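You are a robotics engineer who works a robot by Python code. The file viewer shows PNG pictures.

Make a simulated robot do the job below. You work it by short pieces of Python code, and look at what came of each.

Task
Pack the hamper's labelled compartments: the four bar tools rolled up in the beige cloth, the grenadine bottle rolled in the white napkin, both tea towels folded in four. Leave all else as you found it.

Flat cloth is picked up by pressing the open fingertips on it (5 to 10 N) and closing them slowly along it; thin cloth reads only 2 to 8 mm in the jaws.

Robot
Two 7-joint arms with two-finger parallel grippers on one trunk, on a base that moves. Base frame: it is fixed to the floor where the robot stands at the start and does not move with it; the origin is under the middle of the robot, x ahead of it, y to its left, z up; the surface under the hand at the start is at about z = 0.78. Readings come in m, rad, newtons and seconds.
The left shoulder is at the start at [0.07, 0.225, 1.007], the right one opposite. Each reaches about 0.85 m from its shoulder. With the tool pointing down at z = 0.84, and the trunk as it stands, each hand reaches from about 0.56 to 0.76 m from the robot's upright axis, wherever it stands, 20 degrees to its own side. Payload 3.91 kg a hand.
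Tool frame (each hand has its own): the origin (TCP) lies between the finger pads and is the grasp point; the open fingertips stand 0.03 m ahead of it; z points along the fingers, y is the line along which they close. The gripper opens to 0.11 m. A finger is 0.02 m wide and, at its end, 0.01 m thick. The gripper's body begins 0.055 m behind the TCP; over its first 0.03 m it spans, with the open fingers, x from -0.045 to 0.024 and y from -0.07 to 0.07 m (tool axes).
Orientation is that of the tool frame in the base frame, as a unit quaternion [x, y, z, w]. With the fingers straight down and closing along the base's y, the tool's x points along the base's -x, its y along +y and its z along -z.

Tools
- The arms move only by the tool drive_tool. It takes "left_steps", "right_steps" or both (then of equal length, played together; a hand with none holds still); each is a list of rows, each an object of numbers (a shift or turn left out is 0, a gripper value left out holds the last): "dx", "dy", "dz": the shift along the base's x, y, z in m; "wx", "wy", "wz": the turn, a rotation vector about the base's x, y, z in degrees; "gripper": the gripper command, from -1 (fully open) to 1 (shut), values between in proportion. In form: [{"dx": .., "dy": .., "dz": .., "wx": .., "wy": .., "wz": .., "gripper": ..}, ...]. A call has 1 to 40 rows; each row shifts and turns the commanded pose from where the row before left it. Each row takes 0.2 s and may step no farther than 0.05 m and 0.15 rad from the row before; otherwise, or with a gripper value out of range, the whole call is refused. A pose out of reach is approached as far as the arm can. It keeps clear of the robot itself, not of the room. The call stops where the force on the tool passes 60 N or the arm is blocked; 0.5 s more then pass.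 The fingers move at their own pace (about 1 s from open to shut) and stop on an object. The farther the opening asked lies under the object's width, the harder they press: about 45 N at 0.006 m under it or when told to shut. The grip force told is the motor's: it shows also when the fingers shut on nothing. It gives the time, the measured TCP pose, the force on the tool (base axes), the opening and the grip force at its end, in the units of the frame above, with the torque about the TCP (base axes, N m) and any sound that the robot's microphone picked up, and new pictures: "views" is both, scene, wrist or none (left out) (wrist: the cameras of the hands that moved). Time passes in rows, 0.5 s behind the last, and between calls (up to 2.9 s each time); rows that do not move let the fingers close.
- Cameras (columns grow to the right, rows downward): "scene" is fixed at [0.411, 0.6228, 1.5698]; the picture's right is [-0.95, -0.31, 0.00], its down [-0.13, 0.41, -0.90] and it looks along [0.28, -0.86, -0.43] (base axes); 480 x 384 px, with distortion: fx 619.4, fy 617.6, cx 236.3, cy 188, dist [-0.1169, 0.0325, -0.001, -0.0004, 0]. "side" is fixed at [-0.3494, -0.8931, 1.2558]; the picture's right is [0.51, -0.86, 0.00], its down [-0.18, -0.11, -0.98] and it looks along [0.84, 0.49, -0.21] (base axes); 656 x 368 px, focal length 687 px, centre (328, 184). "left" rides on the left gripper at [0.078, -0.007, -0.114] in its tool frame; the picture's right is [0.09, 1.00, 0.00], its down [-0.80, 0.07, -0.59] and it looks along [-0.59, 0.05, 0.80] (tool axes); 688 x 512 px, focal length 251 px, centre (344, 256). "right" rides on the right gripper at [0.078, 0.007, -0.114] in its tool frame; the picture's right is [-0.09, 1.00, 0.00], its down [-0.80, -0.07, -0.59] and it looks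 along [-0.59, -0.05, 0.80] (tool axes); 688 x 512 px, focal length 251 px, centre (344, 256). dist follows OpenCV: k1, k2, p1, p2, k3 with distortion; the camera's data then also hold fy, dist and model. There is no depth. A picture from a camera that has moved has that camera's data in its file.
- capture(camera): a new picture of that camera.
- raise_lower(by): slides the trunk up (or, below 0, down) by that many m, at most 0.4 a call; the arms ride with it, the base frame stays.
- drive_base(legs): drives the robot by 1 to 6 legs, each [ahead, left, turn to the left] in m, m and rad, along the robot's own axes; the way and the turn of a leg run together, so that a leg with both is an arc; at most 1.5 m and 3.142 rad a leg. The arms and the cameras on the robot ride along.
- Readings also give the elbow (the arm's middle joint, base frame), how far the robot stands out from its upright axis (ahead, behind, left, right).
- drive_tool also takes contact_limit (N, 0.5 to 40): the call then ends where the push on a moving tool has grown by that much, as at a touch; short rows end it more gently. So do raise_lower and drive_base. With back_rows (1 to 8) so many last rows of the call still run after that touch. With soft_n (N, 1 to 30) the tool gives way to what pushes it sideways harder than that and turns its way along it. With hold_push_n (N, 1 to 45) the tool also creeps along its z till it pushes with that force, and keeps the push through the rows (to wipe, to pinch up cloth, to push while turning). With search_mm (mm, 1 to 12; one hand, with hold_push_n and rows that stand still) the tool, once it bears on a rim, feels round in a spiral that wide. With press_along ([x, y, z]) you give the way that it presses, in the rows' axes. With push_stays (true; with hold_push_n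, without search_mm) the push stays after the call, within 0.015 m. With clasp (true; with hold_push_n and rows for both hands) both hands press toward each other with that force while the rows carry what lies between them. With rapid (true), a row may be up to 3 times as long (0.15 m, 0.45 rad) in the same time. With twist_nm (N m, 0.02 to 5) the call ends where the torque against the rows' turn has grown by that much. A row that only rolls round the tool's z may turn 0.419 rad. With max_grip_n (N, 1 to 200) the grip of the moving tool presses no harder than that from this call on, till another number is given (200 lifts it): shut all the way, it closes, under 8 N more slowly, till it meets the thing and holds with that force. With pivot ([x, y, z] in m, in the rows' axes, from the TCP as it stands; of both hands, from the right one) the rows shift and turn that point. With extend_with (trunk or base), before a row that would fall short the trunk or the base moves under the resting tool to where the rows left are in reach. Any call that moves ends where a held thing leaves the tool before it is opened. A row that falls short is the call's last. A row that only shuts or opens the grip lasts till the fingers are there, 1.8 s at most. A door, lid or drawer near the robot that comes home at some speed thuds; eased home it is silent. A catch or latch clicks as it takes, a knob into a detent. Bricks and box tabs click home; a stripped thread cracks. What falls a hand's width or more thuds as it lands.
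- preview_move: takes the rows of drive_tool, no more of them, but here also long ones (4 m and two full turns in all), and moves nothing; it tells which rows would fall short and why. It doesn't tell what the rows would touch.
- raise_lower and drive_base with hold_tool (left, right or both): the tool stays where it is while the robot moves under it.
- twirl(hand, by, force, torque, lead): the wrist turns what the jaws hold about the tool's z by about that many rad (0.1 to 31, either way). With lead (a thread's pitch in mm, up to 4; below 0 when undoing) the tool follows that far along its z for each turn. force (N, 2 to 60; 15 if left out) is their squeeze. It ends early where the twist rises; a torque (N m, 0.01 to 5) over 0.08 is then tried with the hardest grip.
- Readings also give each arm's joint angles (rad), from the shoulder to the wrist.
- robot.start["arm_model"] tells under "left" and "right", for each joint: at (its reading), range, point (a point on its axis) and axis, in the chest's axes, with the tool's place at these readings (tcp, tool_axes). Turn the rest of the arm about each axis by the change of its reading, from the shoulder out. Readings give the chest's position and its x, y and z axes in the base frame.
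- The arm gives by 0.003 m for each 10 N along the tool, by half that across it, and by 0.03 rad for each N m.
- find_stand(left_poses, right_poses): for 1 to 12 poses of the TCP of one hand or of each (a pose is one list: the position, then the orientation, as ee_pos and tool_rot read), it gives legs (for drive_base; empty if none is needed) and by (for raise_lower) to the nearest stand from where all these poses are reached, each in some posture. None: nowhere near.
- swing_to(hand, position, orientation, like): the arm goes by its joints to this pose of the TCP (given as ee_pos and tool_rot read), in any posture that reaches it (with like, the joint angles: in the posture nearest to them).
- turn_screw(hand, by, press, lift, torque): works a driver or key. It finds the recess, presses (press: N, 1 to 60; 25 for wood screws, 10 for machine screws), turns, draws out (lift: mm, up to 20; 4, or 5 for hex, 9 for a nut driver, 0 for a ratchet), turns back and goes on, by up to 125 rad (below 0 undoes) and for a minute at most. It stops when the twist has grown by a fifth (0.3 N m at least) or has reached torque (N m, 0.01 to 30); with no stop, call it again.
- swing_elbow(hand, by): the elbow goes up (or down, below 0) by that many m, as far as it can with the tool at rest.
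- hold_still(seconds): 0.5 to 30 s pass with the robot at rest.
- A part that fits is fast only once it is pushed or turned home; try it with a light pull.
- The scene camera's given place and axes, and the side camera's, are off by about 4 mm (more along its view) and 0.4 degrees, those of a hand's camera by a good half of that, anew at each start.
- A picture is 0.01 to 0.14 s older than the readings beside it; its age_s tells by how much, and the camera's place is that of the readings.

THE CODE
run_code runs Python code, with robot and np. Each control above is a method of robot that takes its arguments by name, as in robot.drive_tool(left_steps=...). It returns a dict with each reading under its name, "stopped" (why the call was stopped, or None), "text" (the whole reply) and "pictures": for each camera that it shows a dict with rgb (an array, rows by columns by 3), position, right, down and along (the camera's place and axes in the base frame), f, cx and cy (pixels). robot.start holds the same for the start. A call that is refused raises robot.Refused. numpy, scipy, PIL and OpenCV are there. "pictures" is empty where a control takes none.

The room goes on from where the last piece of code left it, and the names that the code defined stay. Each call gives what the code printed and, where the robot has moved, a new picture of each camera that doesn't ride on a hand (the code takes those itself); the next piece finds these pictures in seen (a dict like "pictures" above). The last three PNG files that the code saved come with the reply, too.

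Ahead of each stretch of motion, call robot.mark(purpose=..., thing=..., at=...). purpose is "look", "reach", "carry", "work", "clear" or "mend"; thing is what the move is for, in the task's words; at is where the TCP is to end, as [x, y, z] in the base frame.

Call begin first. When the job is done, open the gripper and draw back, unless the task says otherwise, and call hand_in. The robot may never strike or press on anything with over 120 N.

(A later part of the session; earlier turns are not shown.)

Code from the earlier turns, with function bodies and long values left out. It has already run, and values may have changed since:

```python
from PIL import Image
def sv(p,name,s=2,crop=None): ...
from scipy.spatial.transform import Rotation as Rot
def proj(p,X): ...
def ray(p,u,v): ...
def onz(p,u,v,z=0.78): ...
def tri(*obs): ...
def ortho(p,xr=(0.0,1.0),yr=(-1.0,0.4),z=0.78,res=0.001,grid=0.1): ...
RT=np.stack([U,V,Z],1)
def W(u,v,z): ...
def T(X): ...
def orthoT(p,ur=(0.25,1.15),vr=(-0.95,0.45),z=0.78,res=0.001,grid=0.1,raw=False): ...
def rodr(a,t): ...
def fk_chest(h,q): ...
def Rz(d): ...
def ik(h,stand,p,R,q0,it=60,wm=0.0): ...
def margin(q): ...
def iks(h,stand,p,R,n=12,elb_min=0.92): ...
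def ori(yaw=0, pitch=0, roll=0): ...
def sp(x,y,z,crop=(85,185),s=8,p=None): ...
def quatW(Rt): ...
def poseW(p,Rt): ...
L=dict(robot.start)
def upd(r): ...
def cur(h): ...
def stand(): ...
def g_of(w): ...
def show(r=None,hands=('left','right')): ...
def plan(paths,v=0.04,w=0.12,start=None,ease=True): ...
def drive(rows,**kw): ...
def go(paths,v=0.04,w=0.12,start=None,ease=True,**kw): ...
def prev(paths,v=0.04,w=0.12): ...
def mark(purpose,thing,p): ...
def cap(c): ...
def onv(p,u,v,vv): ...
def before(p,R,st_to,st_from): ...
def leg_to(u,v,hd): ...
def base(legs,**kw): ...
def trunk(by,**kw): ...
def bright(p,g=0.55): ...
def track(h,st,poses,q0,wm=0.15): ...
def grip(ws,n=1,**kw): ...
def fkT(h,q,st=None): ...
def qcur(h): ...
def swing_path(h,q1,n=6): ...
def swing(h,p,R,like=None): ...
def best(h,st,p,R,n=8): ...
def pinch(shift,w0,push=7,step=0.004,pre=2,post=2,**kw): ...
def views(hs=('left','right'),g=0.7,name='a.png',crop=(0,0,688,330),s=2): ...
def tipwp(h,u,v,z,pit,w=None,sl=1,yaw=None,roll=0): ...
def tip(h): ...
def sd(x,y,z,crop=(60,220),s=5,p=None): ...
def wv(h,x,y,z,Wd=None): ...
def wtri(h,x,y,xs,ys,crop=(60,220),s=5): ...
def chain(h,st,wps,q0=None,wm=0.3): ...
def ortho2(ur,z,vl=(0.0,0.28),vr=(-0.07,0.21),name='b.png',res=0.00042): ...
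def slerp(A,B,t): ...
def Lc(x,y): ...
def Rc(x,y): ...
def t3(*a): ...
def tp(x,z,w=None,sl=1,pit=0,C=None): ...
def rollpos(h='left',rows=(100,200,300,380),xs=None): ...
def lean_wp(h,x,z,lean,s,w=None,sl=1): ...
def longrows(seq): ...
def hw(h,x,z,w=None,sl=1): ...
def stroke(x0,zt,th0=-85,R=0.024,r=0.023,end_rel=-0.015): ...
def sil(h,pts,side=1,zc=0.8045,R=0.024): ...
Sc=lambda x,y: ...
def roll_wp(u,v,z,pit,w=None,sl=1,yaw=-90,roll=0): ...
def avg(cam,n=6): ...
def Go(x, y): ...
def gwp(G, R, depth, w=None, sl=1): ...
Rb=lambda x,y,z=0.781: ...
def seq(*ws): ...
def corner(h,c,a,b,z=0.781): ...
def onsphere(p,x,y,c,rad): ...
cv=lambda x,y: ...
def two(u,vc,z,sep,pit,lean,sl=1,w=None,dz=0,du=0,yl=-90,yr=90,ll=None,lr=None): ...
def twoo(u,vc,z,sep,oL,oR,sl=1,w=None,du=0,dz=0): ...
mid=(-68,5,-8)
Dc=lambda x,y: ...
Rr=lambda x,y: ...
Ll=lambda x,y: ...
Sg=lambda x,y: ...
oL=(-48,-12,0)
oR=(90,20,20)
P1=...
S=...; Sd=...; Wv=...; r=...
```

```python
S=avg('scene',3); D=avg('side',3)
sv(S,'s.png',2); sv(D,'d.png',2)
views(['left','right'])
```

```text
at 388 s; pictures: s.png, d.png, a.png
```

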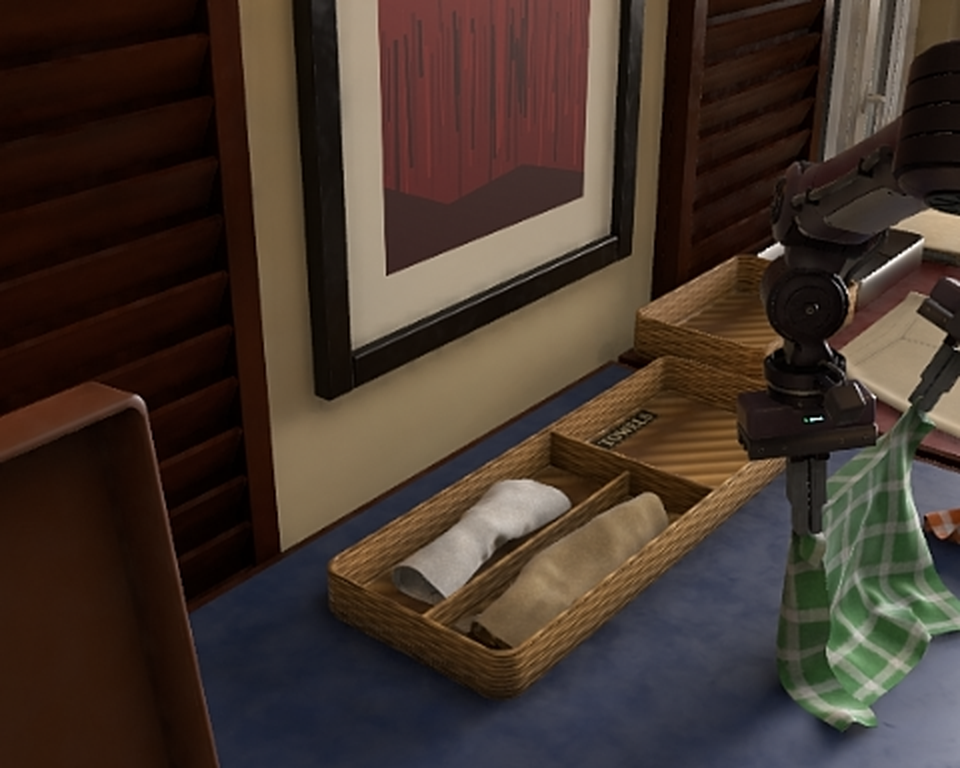

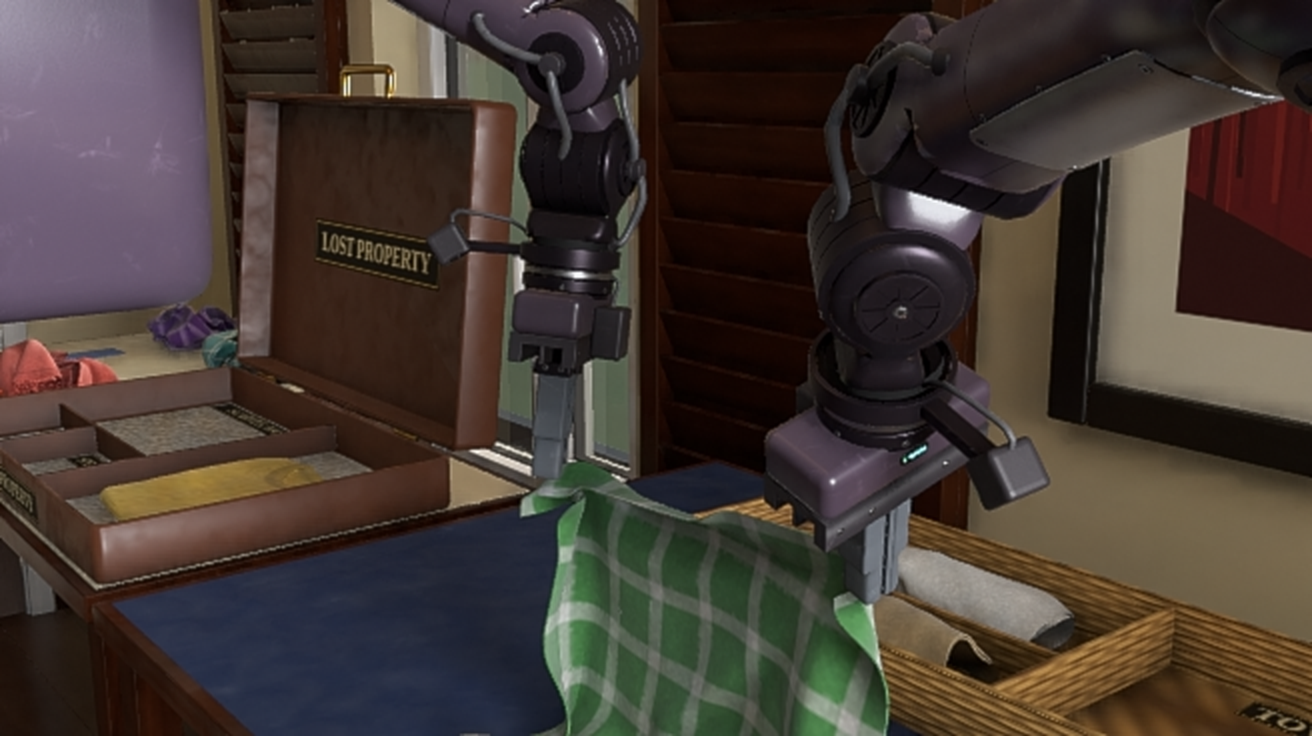

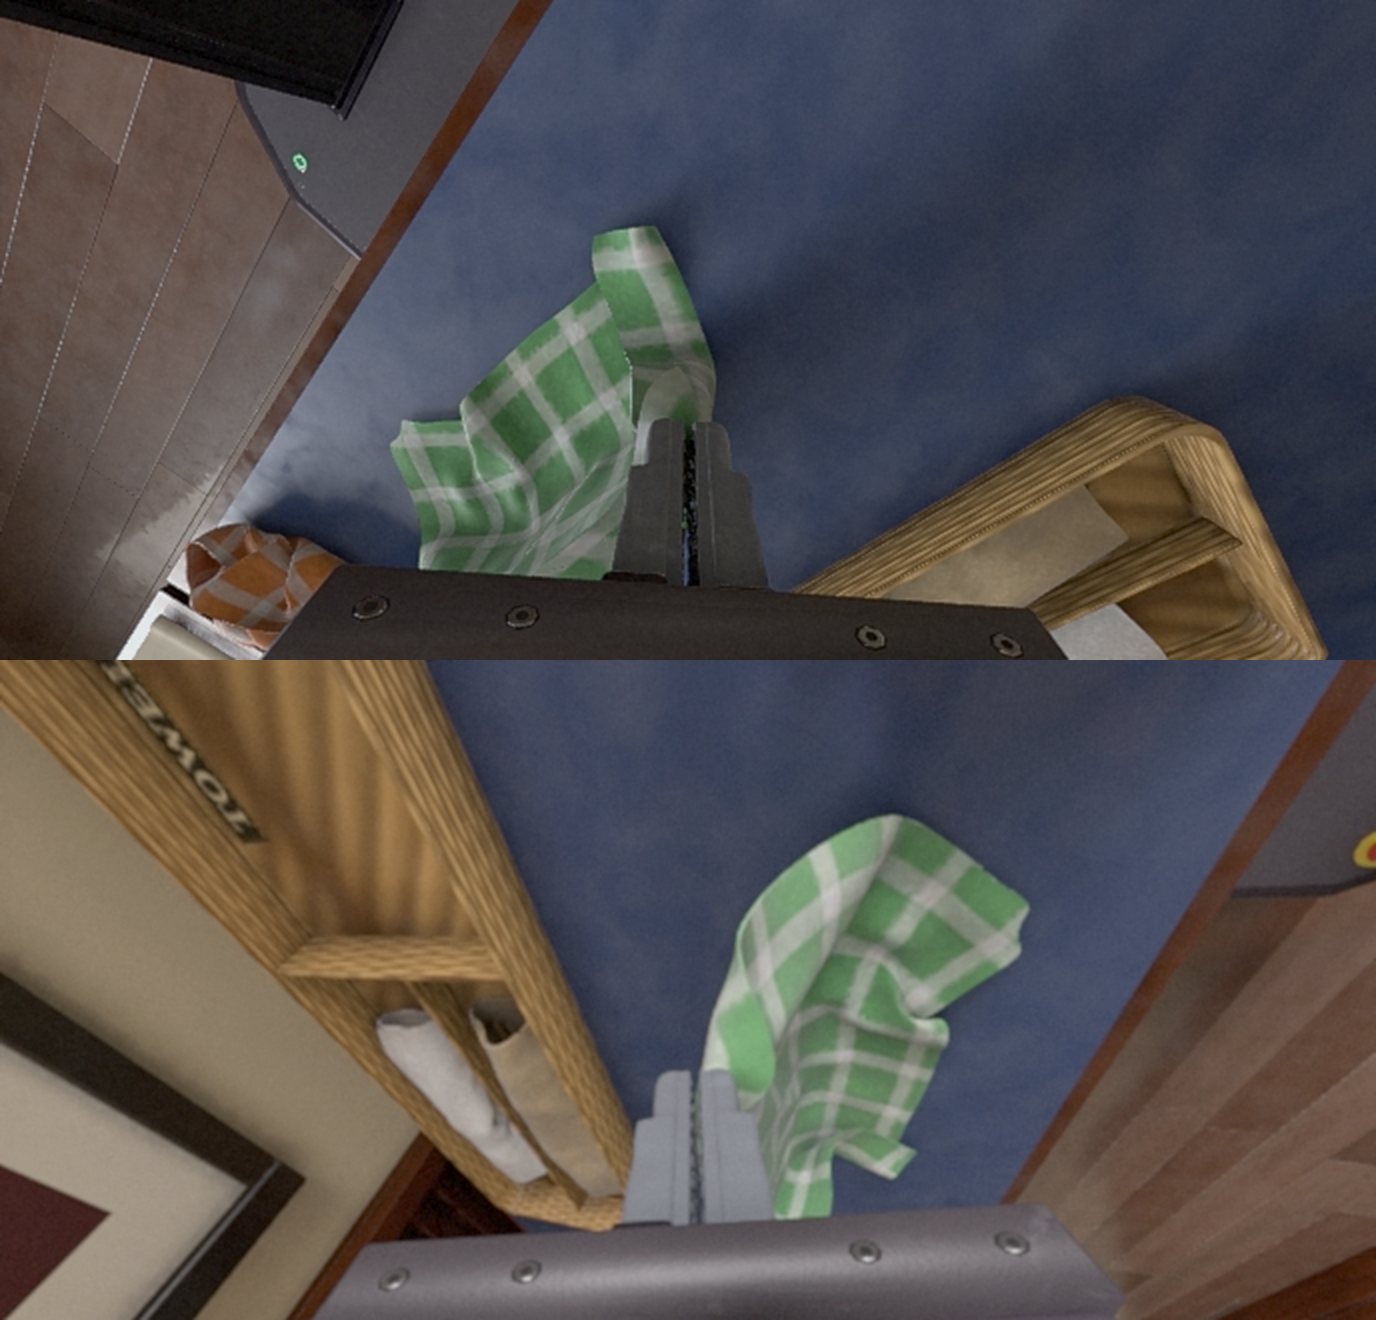

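```python
Wv=views(['left','right'])
for n,(x,y) in dict(E=(595,237),F=(655,228),X=(597,285),k1=(462,403),k2=(465,420),P=(400,422),P2=(390,445)).items():
    print(n, wv('left',x,y,0.783).round(3))
for n,(x,y) in dict(P=(1028,905),P2=(1020,955),k=(945,1020),X=(900,1135),E=(915,1155),F=(893,1177),side=(893,815)).items():
    print(n, wv('right',x,y,0.783).round(3))
a=orthoT(Wv['left'],(0.33,0.72),(-0.6,-0.05),0.782,0.0007,0.05); b=orthoT(Wv['right'],(0.33,0.72),(-0.6,-0.05),0.782,0.0007,0.05)
im=Image.new('RGB',(a.width,a.height*2)); im.paste(a,(0,0)); im.paste(b,(0,a.height)); im.save('o.png')
```

```text
E [ 0.424 -0.214  0.783]
F [ 0.447 -0.184  0.783]
X [ 0.442 -0.234  0.783]
k1 [ 0.424 -0.369  0.783]
k2 [ 0.432 -0.379  0.783]
P [ 0.398 -0.419  0.783]
P2 [ 0.402 -0.443  0.783]
P [ 0.401 -0.44   0.783]
P2 [ 0.397 -0.411  0.783]
k [ 0.426 -0.364  0.783]
X [ 0.438 -0.239  0.783]
E [ 0.422 -0.212  0.783]
F [ 0.435 -0.172  0.783]
side [ 0.473 -0.488  0.783]
at 388 s; pictures: a.png, o.png
```

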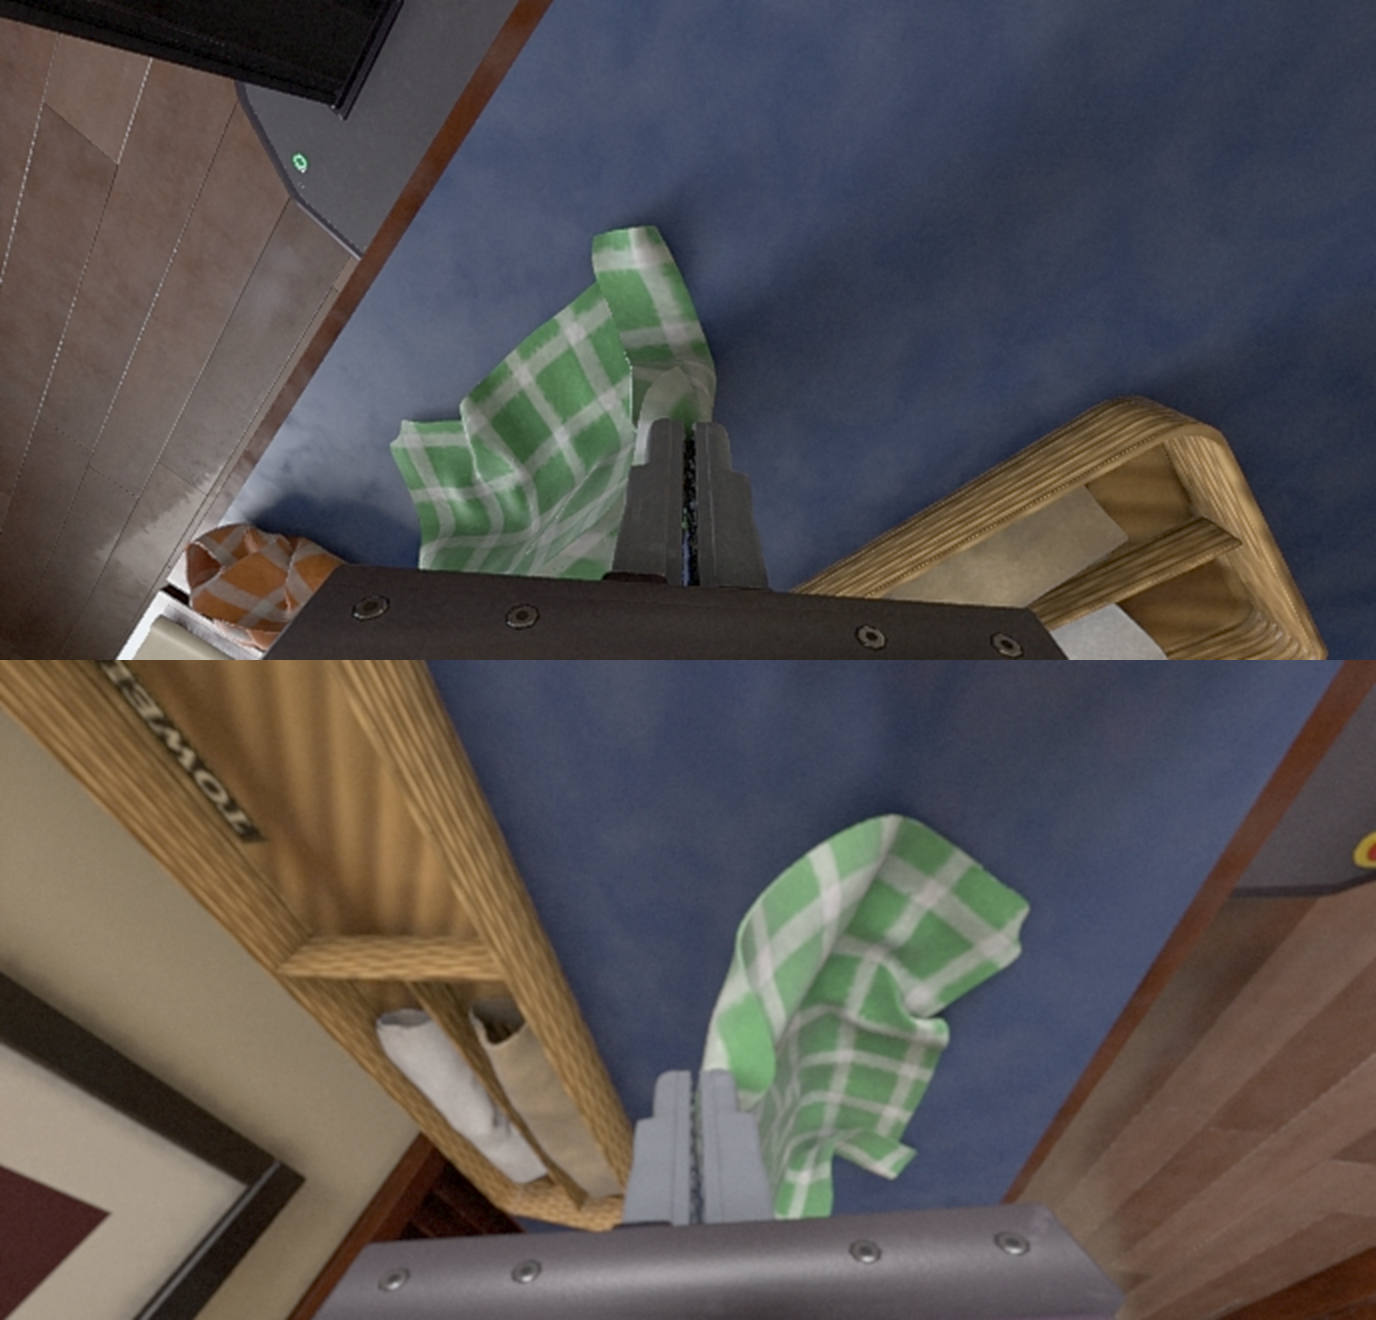

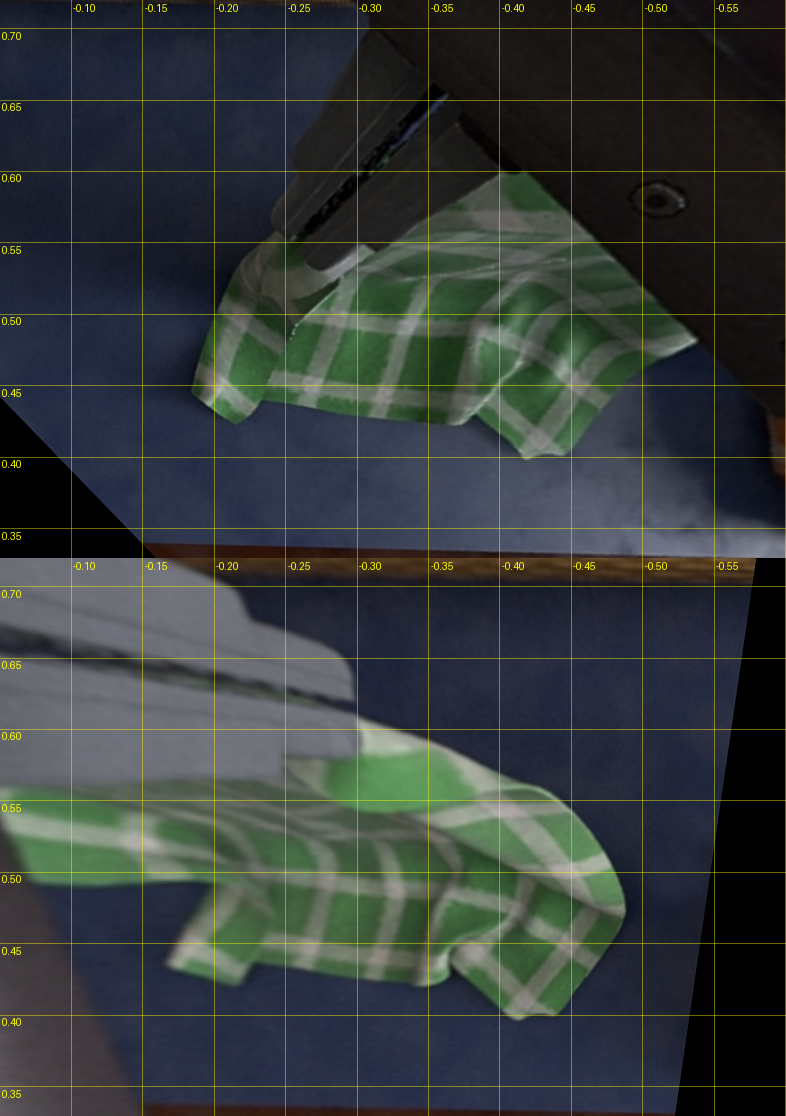

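```python
vc=-0.345
P1=seq(twoo(0.59,vc,0.925,0.295,(-75,0,-5),(78,15,15)),
       twoo(0.645,vc,0.86,0.295,(-105,0,-5),(62,8,8)),
       twoo(0.672,vc,0.815,0.297,(-125,0,-3),(50,2,3)),
       twoo(0.675,vc,0.795,0.300,(-130,0,0),(46,0,0),sl=0.6))
r=prev(P1)
```

```text
rows 14
left hand would fall short: row 13, 14 (row 13: joint 3 at its end (1 is at the shoulder); short by 0.021 m and 0.105 rad; the last pose is in reach with the trunk moved by -0.15 m; with extend_with the robot looks for a place from which the rows are in reach)
right hand would fall short: row 13, 14 (row 13: joint 3 at its end (1 is at the shoulder); short by 0.021 m and 0.087 rad; the last pose is in reach with the trunk moved by -0.15 m; with extend_with the robot looks for a place from which the rows are in reach)
at 388 s; pictures: scene, side
```

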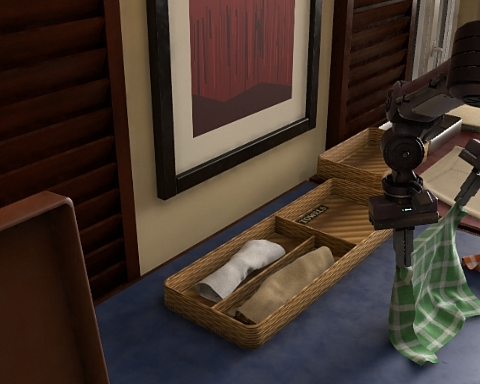

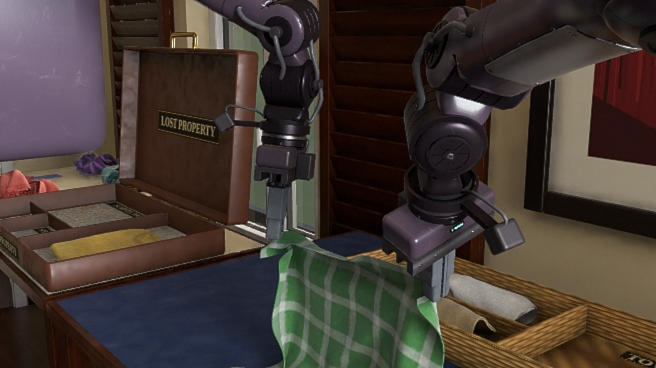

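```python
P1=seq(twoo(0.59,vc,0.925,0.295,(-75,3,-5),(78,17,15)),
       twoo(0.645,vc,0.86,0.295,(-105,10,-5),(62,15,8)),
       twoo(0.672,vc,0.815,0.297,(-125,16,-3),(50,16,3)),
       twoo(0.676,vc,0.796,0.300,(-130,17,0),(46,17,0),sl=0.6))
r=prev(P1)
if 'every row' in r['text'] and 'fall short' not in r['text']:
    mark('work','green tea towel',(0.67,vc,0.815))
    go(P1)
    print(tip('left').round(4),tip('right').round(4))
    Wv=views(['left','right'],crop=(0,0,688,400),s=1.7)
    S=avg('scene',3); sv(S,'s.png',3,crop=(240,200,480,384))
```

```text
rows 15
every row is in reach
left p [ 0.673 -0.2    0.817] z [ 0.303 -0.013 -0.953] y [ 0.728 -0.643  0.24 ] F [-0.8 -8.7  8.9] w 0.0018 g 45.2 q [ 1.25  0.24 -2.19  0.76 -0.61  0.04  0.05] elb [ 0.384 -0.105  1.25 ]
right p [ 0.67  -0.492  0.816] z [ 0.287  0.013 -0.958] y [-0.696  0.689 -0.199] F [-3.   7.3  1.6] w 0.0018 g 45.6 q [ 1.07  0.09 -1.64  0.54 -0.8  -0.26  1.12] elb [ 0.368 -0.617  1.207]
stand [ 0.041 -0.384  0.118  1.352] t 391.4
  >> left joints allow a turn about the tool's z of: [3.316, -5.76] | right joints allow a turn about the tool's z of: [3.84, -4.887]
[ 0.682 -0.2    0.789] [ 0.679 -0.491  0.787]
at 392 s; pictures: scene, side, a.png, s.png
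```

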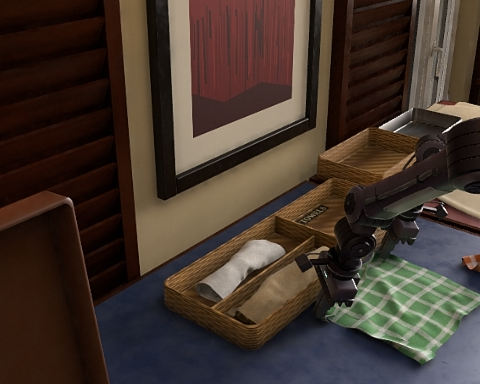

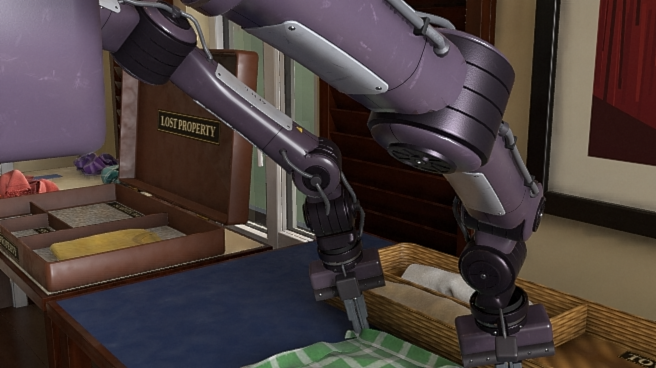

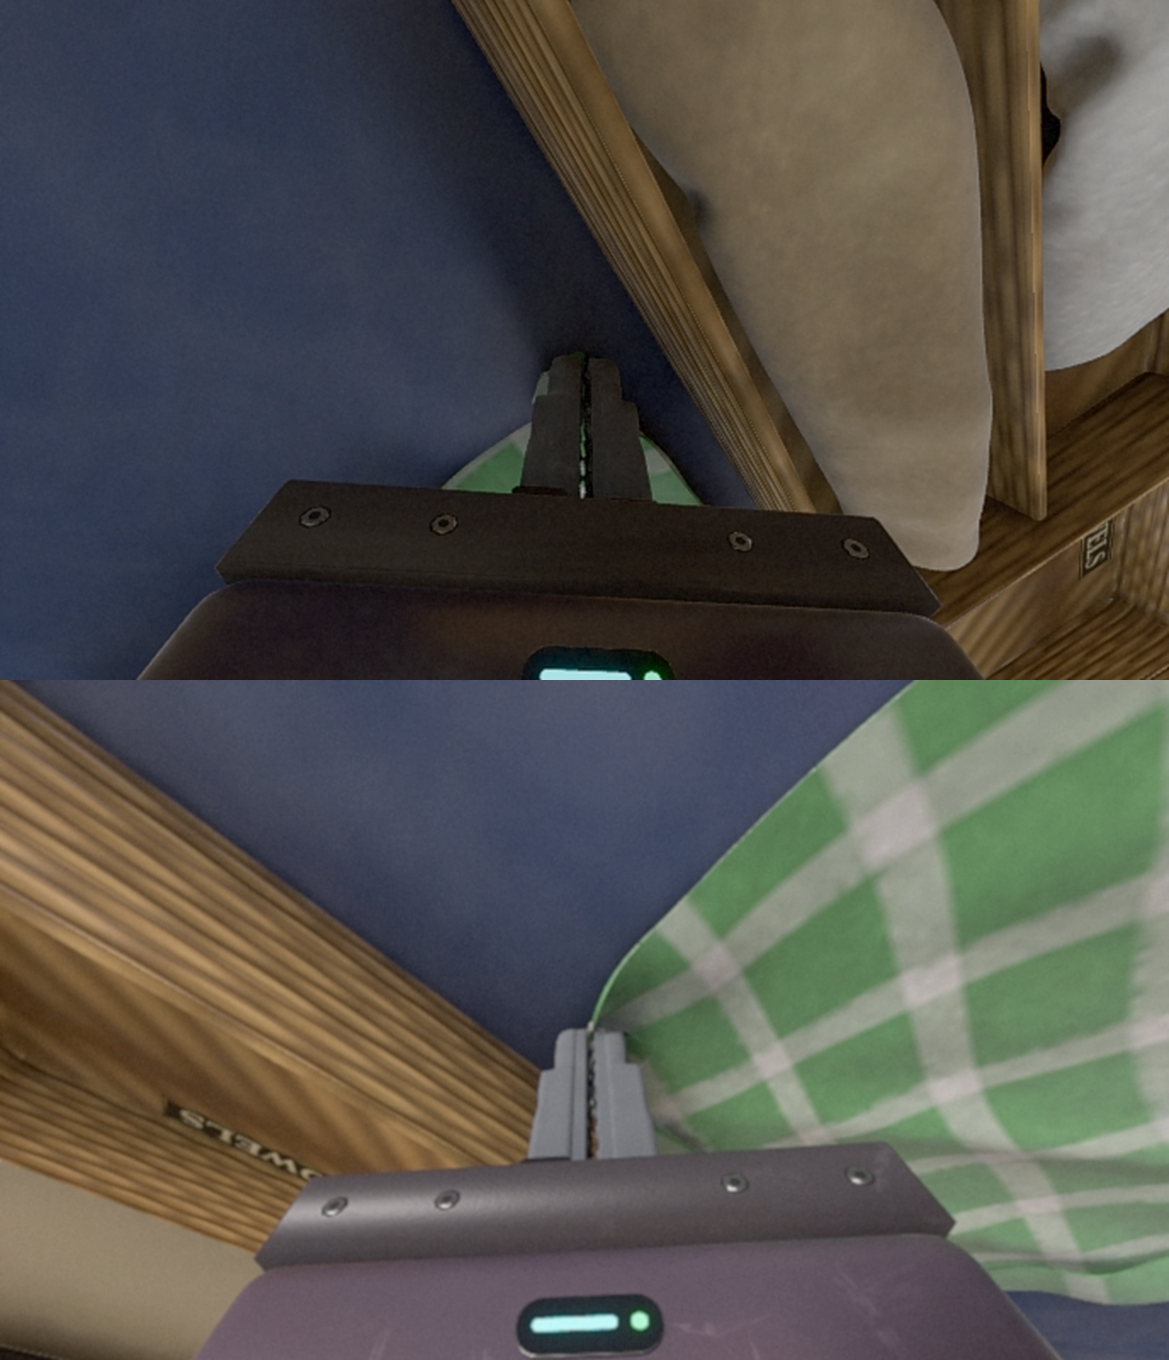

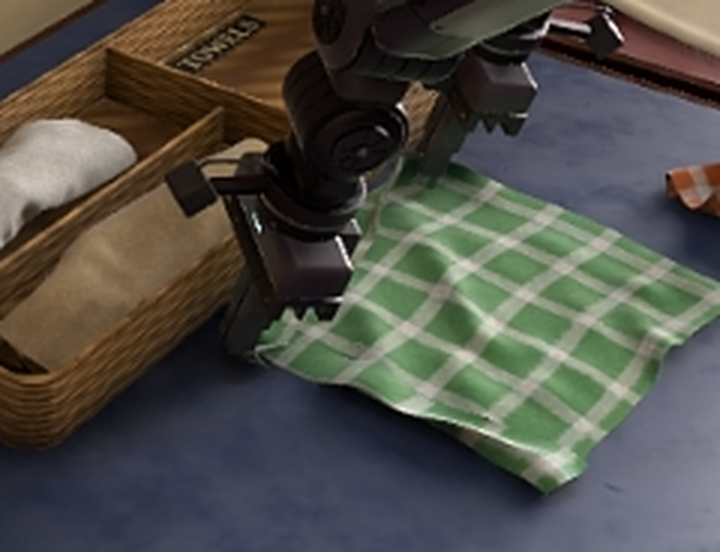

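```python
Sx=S
for n,(x,y) in dict(E=(570,455),F=(550,490),k=(665,355),side=(400,408)).items():
    print(n,T(onz(Sx,240+x/3,200+y/3,0.783)).round(3))
pl,Rl=cur('left'); pr,Rr=cur('right')
P2={'left':[(pl+[-0.003,0.002,0.03],Rl,0.024,0.7),tipwp('left',0.58,-0.18,0.88,8,0.04,yaw=-135),tipwp('left',0.45,-0.185,0.865,0,0.04,yaw=-135)],
    'right':[(pr+[-0.003,0,0.03],Rr,0.024,0.7),tipwp('right',0.58,-0.48,0.88,8,0.04,yaw=85),tipwp('right',0.44,-0.455,0.865,0,0.04,yaw=135)]}
r=prev(P2)
```

```text
E [ 0.453 -0.231  0.783]
F [ 0.45  -0.191  0.783]
k [ 0.441 -0.371  0.783]
side [ 0.563 -0.207  0.783]
rows 17
every row is in reach
at 392 s; pictures: scene, side
```

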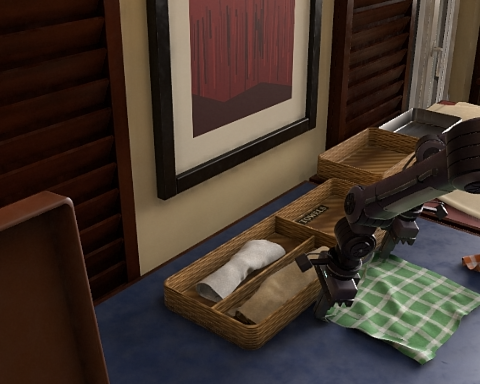

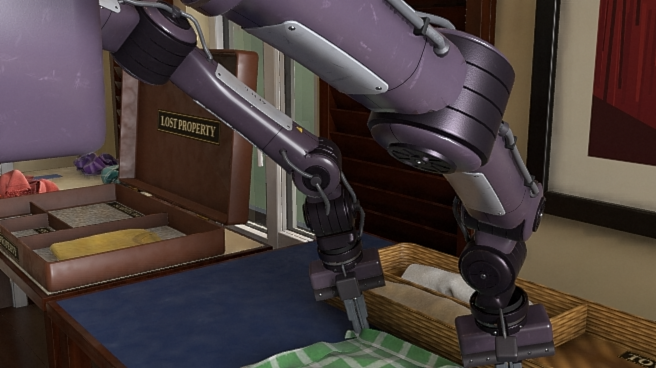

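```python
mark('clear','green tea towel',(0.67,vc,0.85))
grip({'left':0.024,'right':0.024},2)
mark('reach','green tea towel',(0.445,-0.32,0.895))
go(P2)
Wv=views(['left','right'],crop=(0,0,688,400),s=1.7)
S=avg('scene',3); sv(S,'s.png',3,crop=(240,200,480,384))
```

```text
left p [ 0.675 -0.202  0.818] z [ 0.299 -0.021 -0.954] y [ 0.727 -0.643  0.242] F [-0.2 -1.5  0.8] w 0.0234 g 0.1 q [ 1.26  0.24 -2.19  0.76 -0.61  0.04  0.05] elb [ 0.384 -0.105  1.25 ]
right p [ 0.669 -0.488  0.818] z [ 0.288  0.004 -0.958] y [-0.691  0.693 -0.205] F [-0.8  1.   0.9] w 0.0238 g 0.2 q [ 1.07  0.1  -1.63  0.57 -0.81 -0.29  1.14] elb [ 0.368 -0.619  1.207]
stand [ 0.043 -0.383  0.118  1.352] t 394.8
  >> left joints allow a turn about the tool's z of: [3.316, -5.76] | right joints allow a turn about the tool's z of: [3.84, -4.887]
left p [ 0.446 -0.176  0.891] z [-0.002  0.025 -1.   ] y [ 0.707 -0.707 -0.019] F [ 1.3 -0.3  0.9] w 0.0385 g 0.1 q [ 1.47  0.74 -2.13  1.78 -0.99 -0.21  0.22] elb [0.338 0.029 1.319]
right p [ 0.441 -0.461  0.894] z [ 0.001 -0.004 -1.   ] y [-0.705 -0.709  0.002] F [-1.7  1.   0.3] w 0.0388 g 0.0 q [ 1.28  0.44 -1.86  1.65 -1.18 -0.3   0.4 ] elb [ 0.371 -0.719  1.267]
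stand [ 0.042 -0.383  0.118  1.354] t 399.1
  >> left joints allow a turn about the tool's z of: [3.316, -2.967] | right joints allow a turn about the tool's z of: [2.793, -3.665]
at 399 s; pictures: scene, side, a.png, s.png
```

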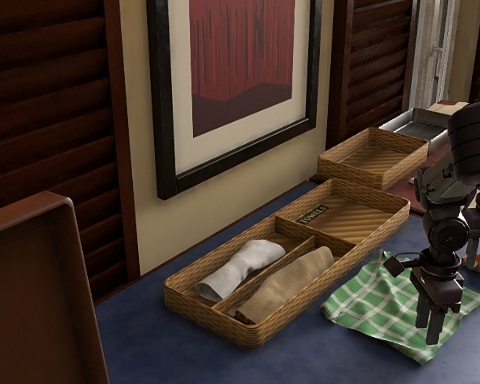

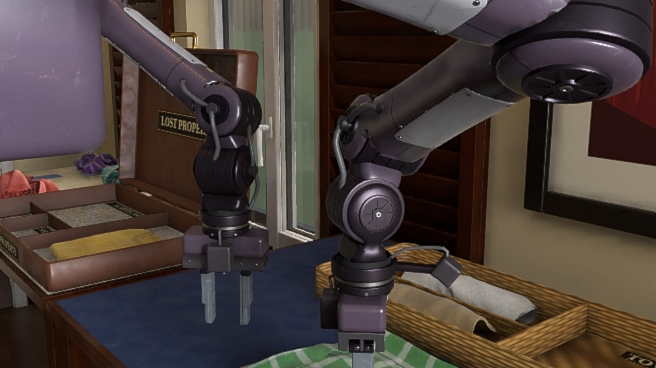

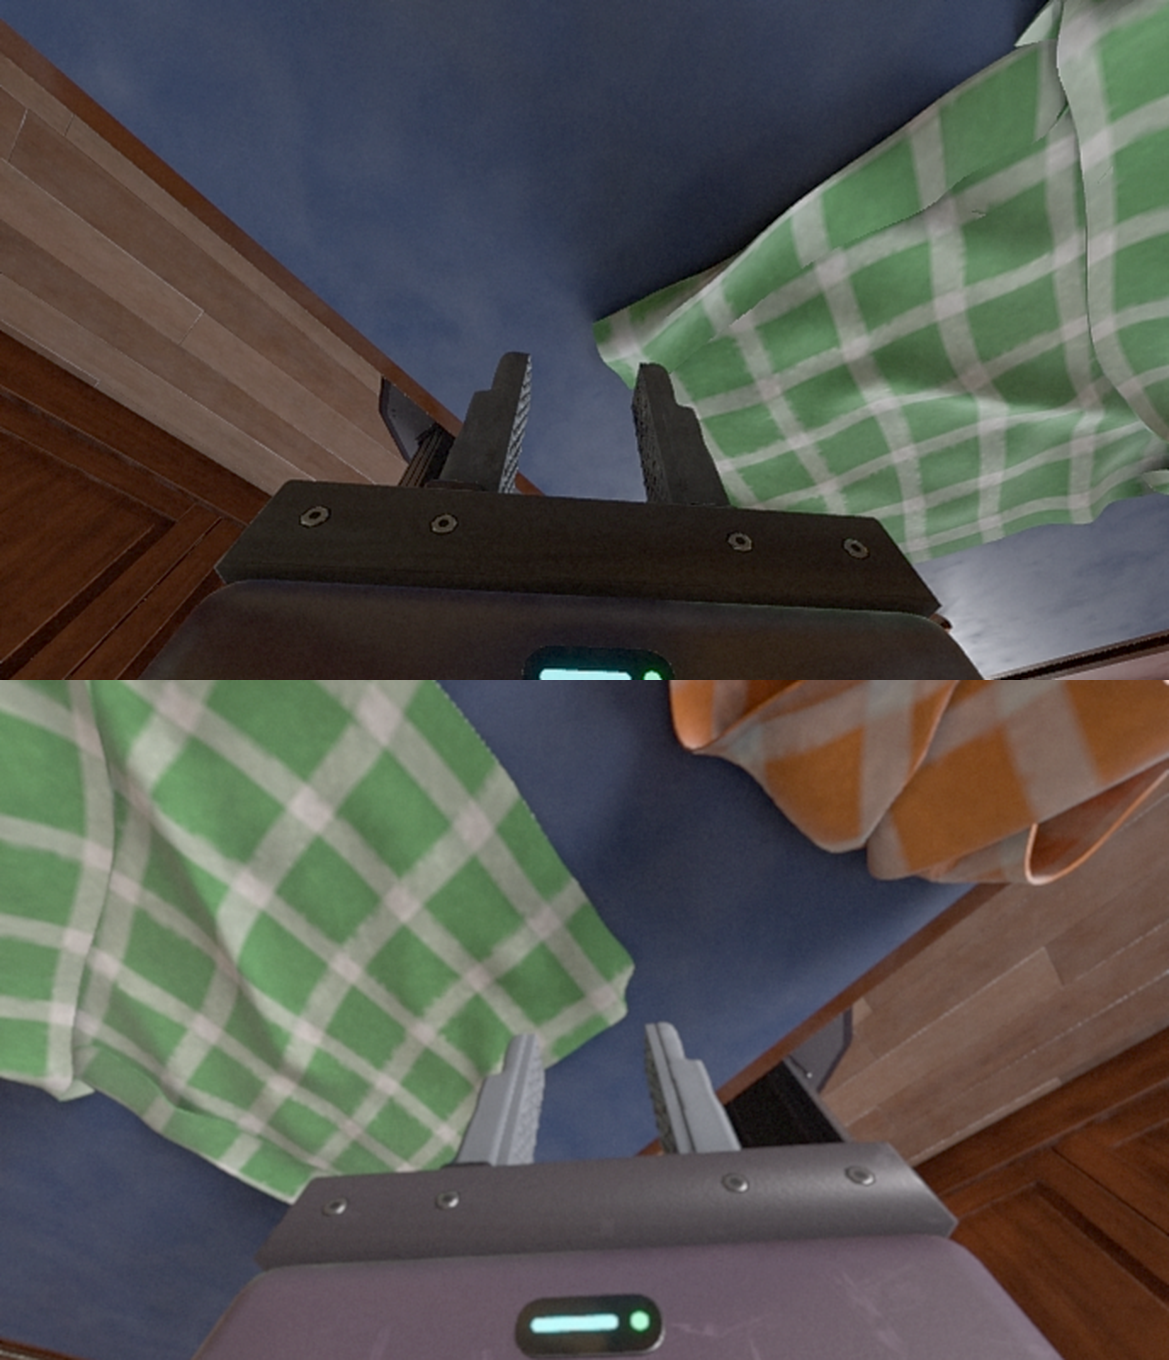

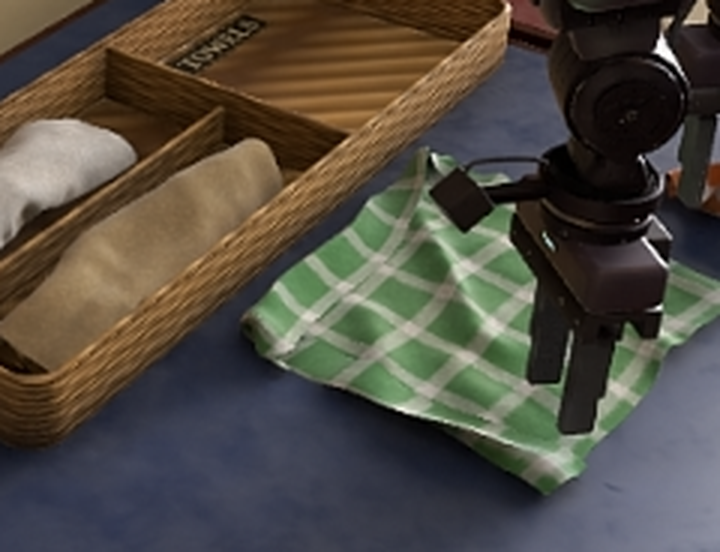

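```python
a=orthoT(Wv['left'],(0.36,0.72),(-0.56,-0.12),0.784,0.0005,0.05); b=orthoT(Wv['right'],(0.36,0.72),(-0.56,-0.12),0.784,0.0005,0.05)
im=Image.new('RGB',(a.width,a.height*2)); im.paste(a,(0,0)); im.paste(b,(0,a.height)); 
im=Image.fromarray((255*(np.asarray(im)/255.)**0.7).astype(np.uint8)); im.save('o.png')
Image.fromarray(bright(Wv['left'],0.7)).crop((330,0,688,340)).resize((1253,1190),Image.LANCZOS).save('l.png')
c=orthoT(S,(0.36,0.72),(-0.56,-0.12),0.784,0.0005,0.05); c.save('s.png')
```

```text
at 399 s; pictures: o.png, l.png, s.png
```

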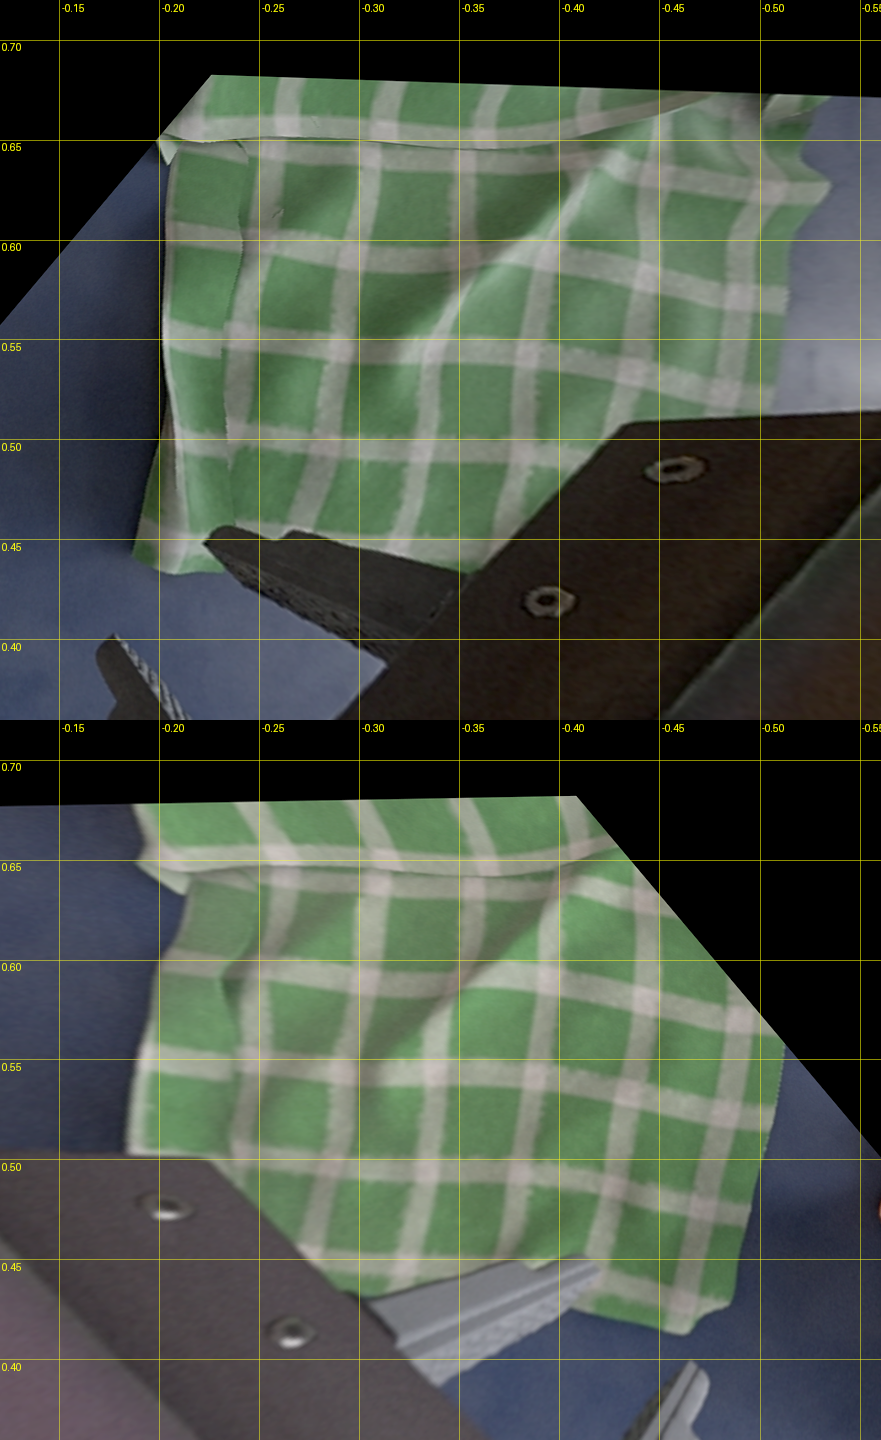

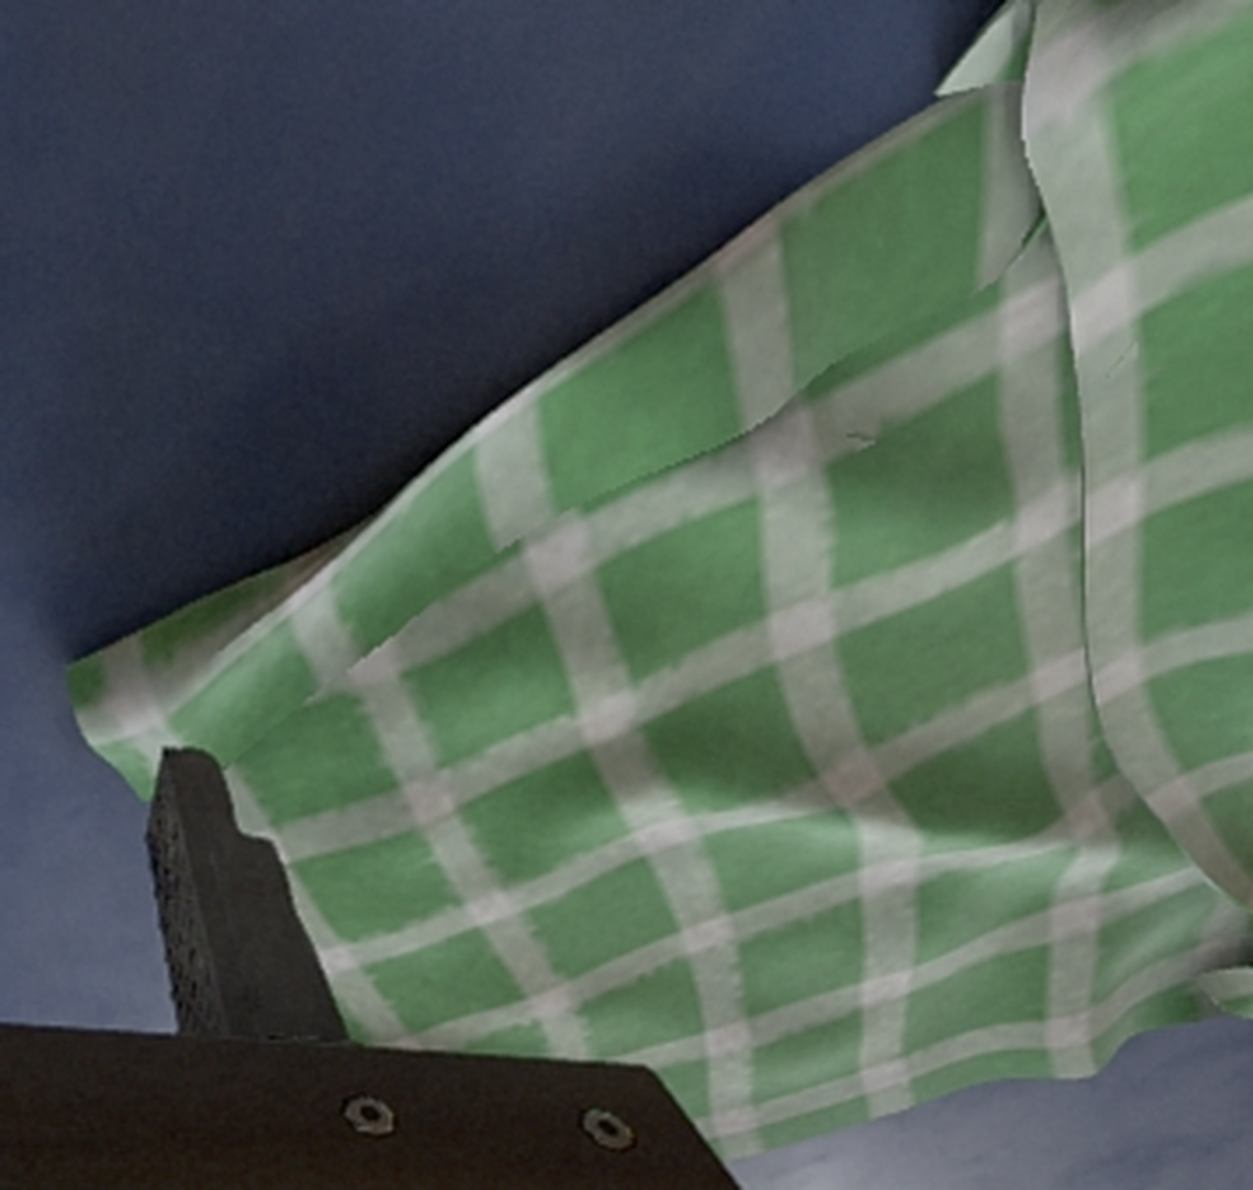

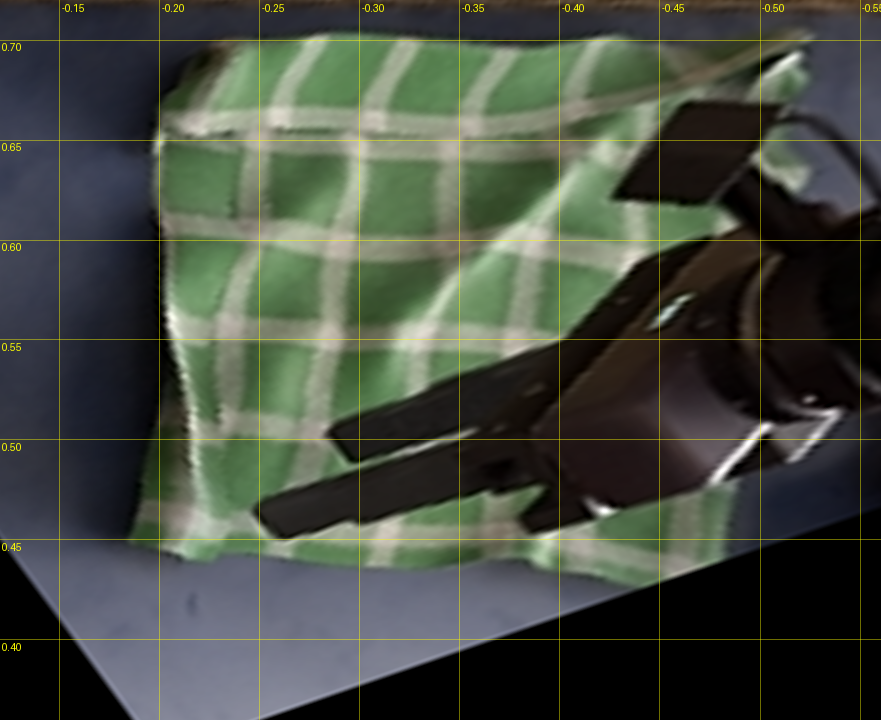

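```python
def posel(wp):
    return [float(x) for x in W(*wp[0])]+[float(x) for x in Rot.from_matrix(RT@wp[1]).as_quat()]
r=robot.find_stand(left_poses=[posel(tipwp('left',0.437,-0.465,0.781,0,yaw=-45))],right_poses=[posel(tipwp('right',0.668,-0.50,0.781,0,yaw=225))]); print(r['text'])
```

```text
legs: [[0.15, 0.0, 0.0]]
by: -0.1
at 399 s; pictures: scene, side
```

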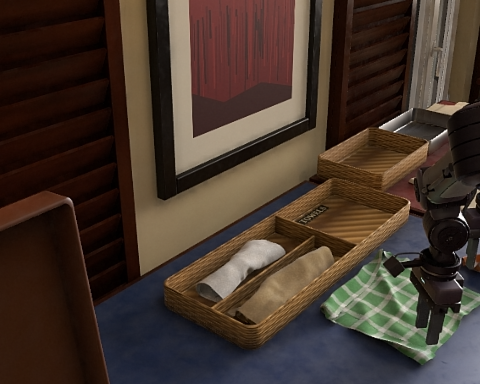

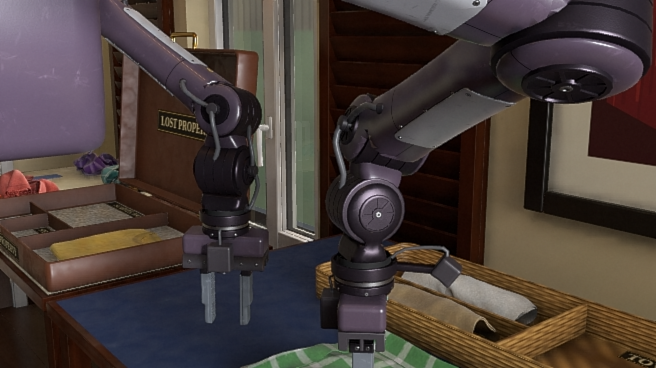

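```python
print([k for k in L.keys()])
ql=L['left_joints'] if 'left_joints' in L else None
kq=[k for k in L if 'joint' in k]; print(kq)
st=stand() if callable(stand) else stand
print(st)
```

```text
['stopped', 'text', 'time_s', 'left_ee_pos', 'left_tool_rot', 'left_contact_force', 'left_moment', 'left_gripper_width', 'left_grasp_force', 'left_joint angles', 'left_elbow', 'right_ee_pos', 'right_tool_rot', 'right_contact_force', 'right_moment', 'right_gripper_width', 'right_grasp_force', 'right_joint angles', 'right_elbow', 'trunk travel left (down, up)', 'robot x, y, heading', 'stands out', 'chest position', 'chest axes', 'pictures', 'arm_model', "right joints allow a turn about the tool's z of", 'stopped in row 3 (right hand)', 'left_mean force', 'right_mean force', 'stopped in row 6 (right hand)', 'stopped in row 7 (right hand)', "left joints allow a turn about the tool's z of", 'taken']
['left_joint angles', 'right_joint angles', "right joints allow a turn about the tool's z of", "left joints allow a turn about the tool's z of"]
(np.float64(0.041814124306397416), np.float64(-0.38299622584105075), np.float64(0.11836450896043495), np.float64(1.3535))
at 399 s; pictures: none, as the robot has not moved
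```

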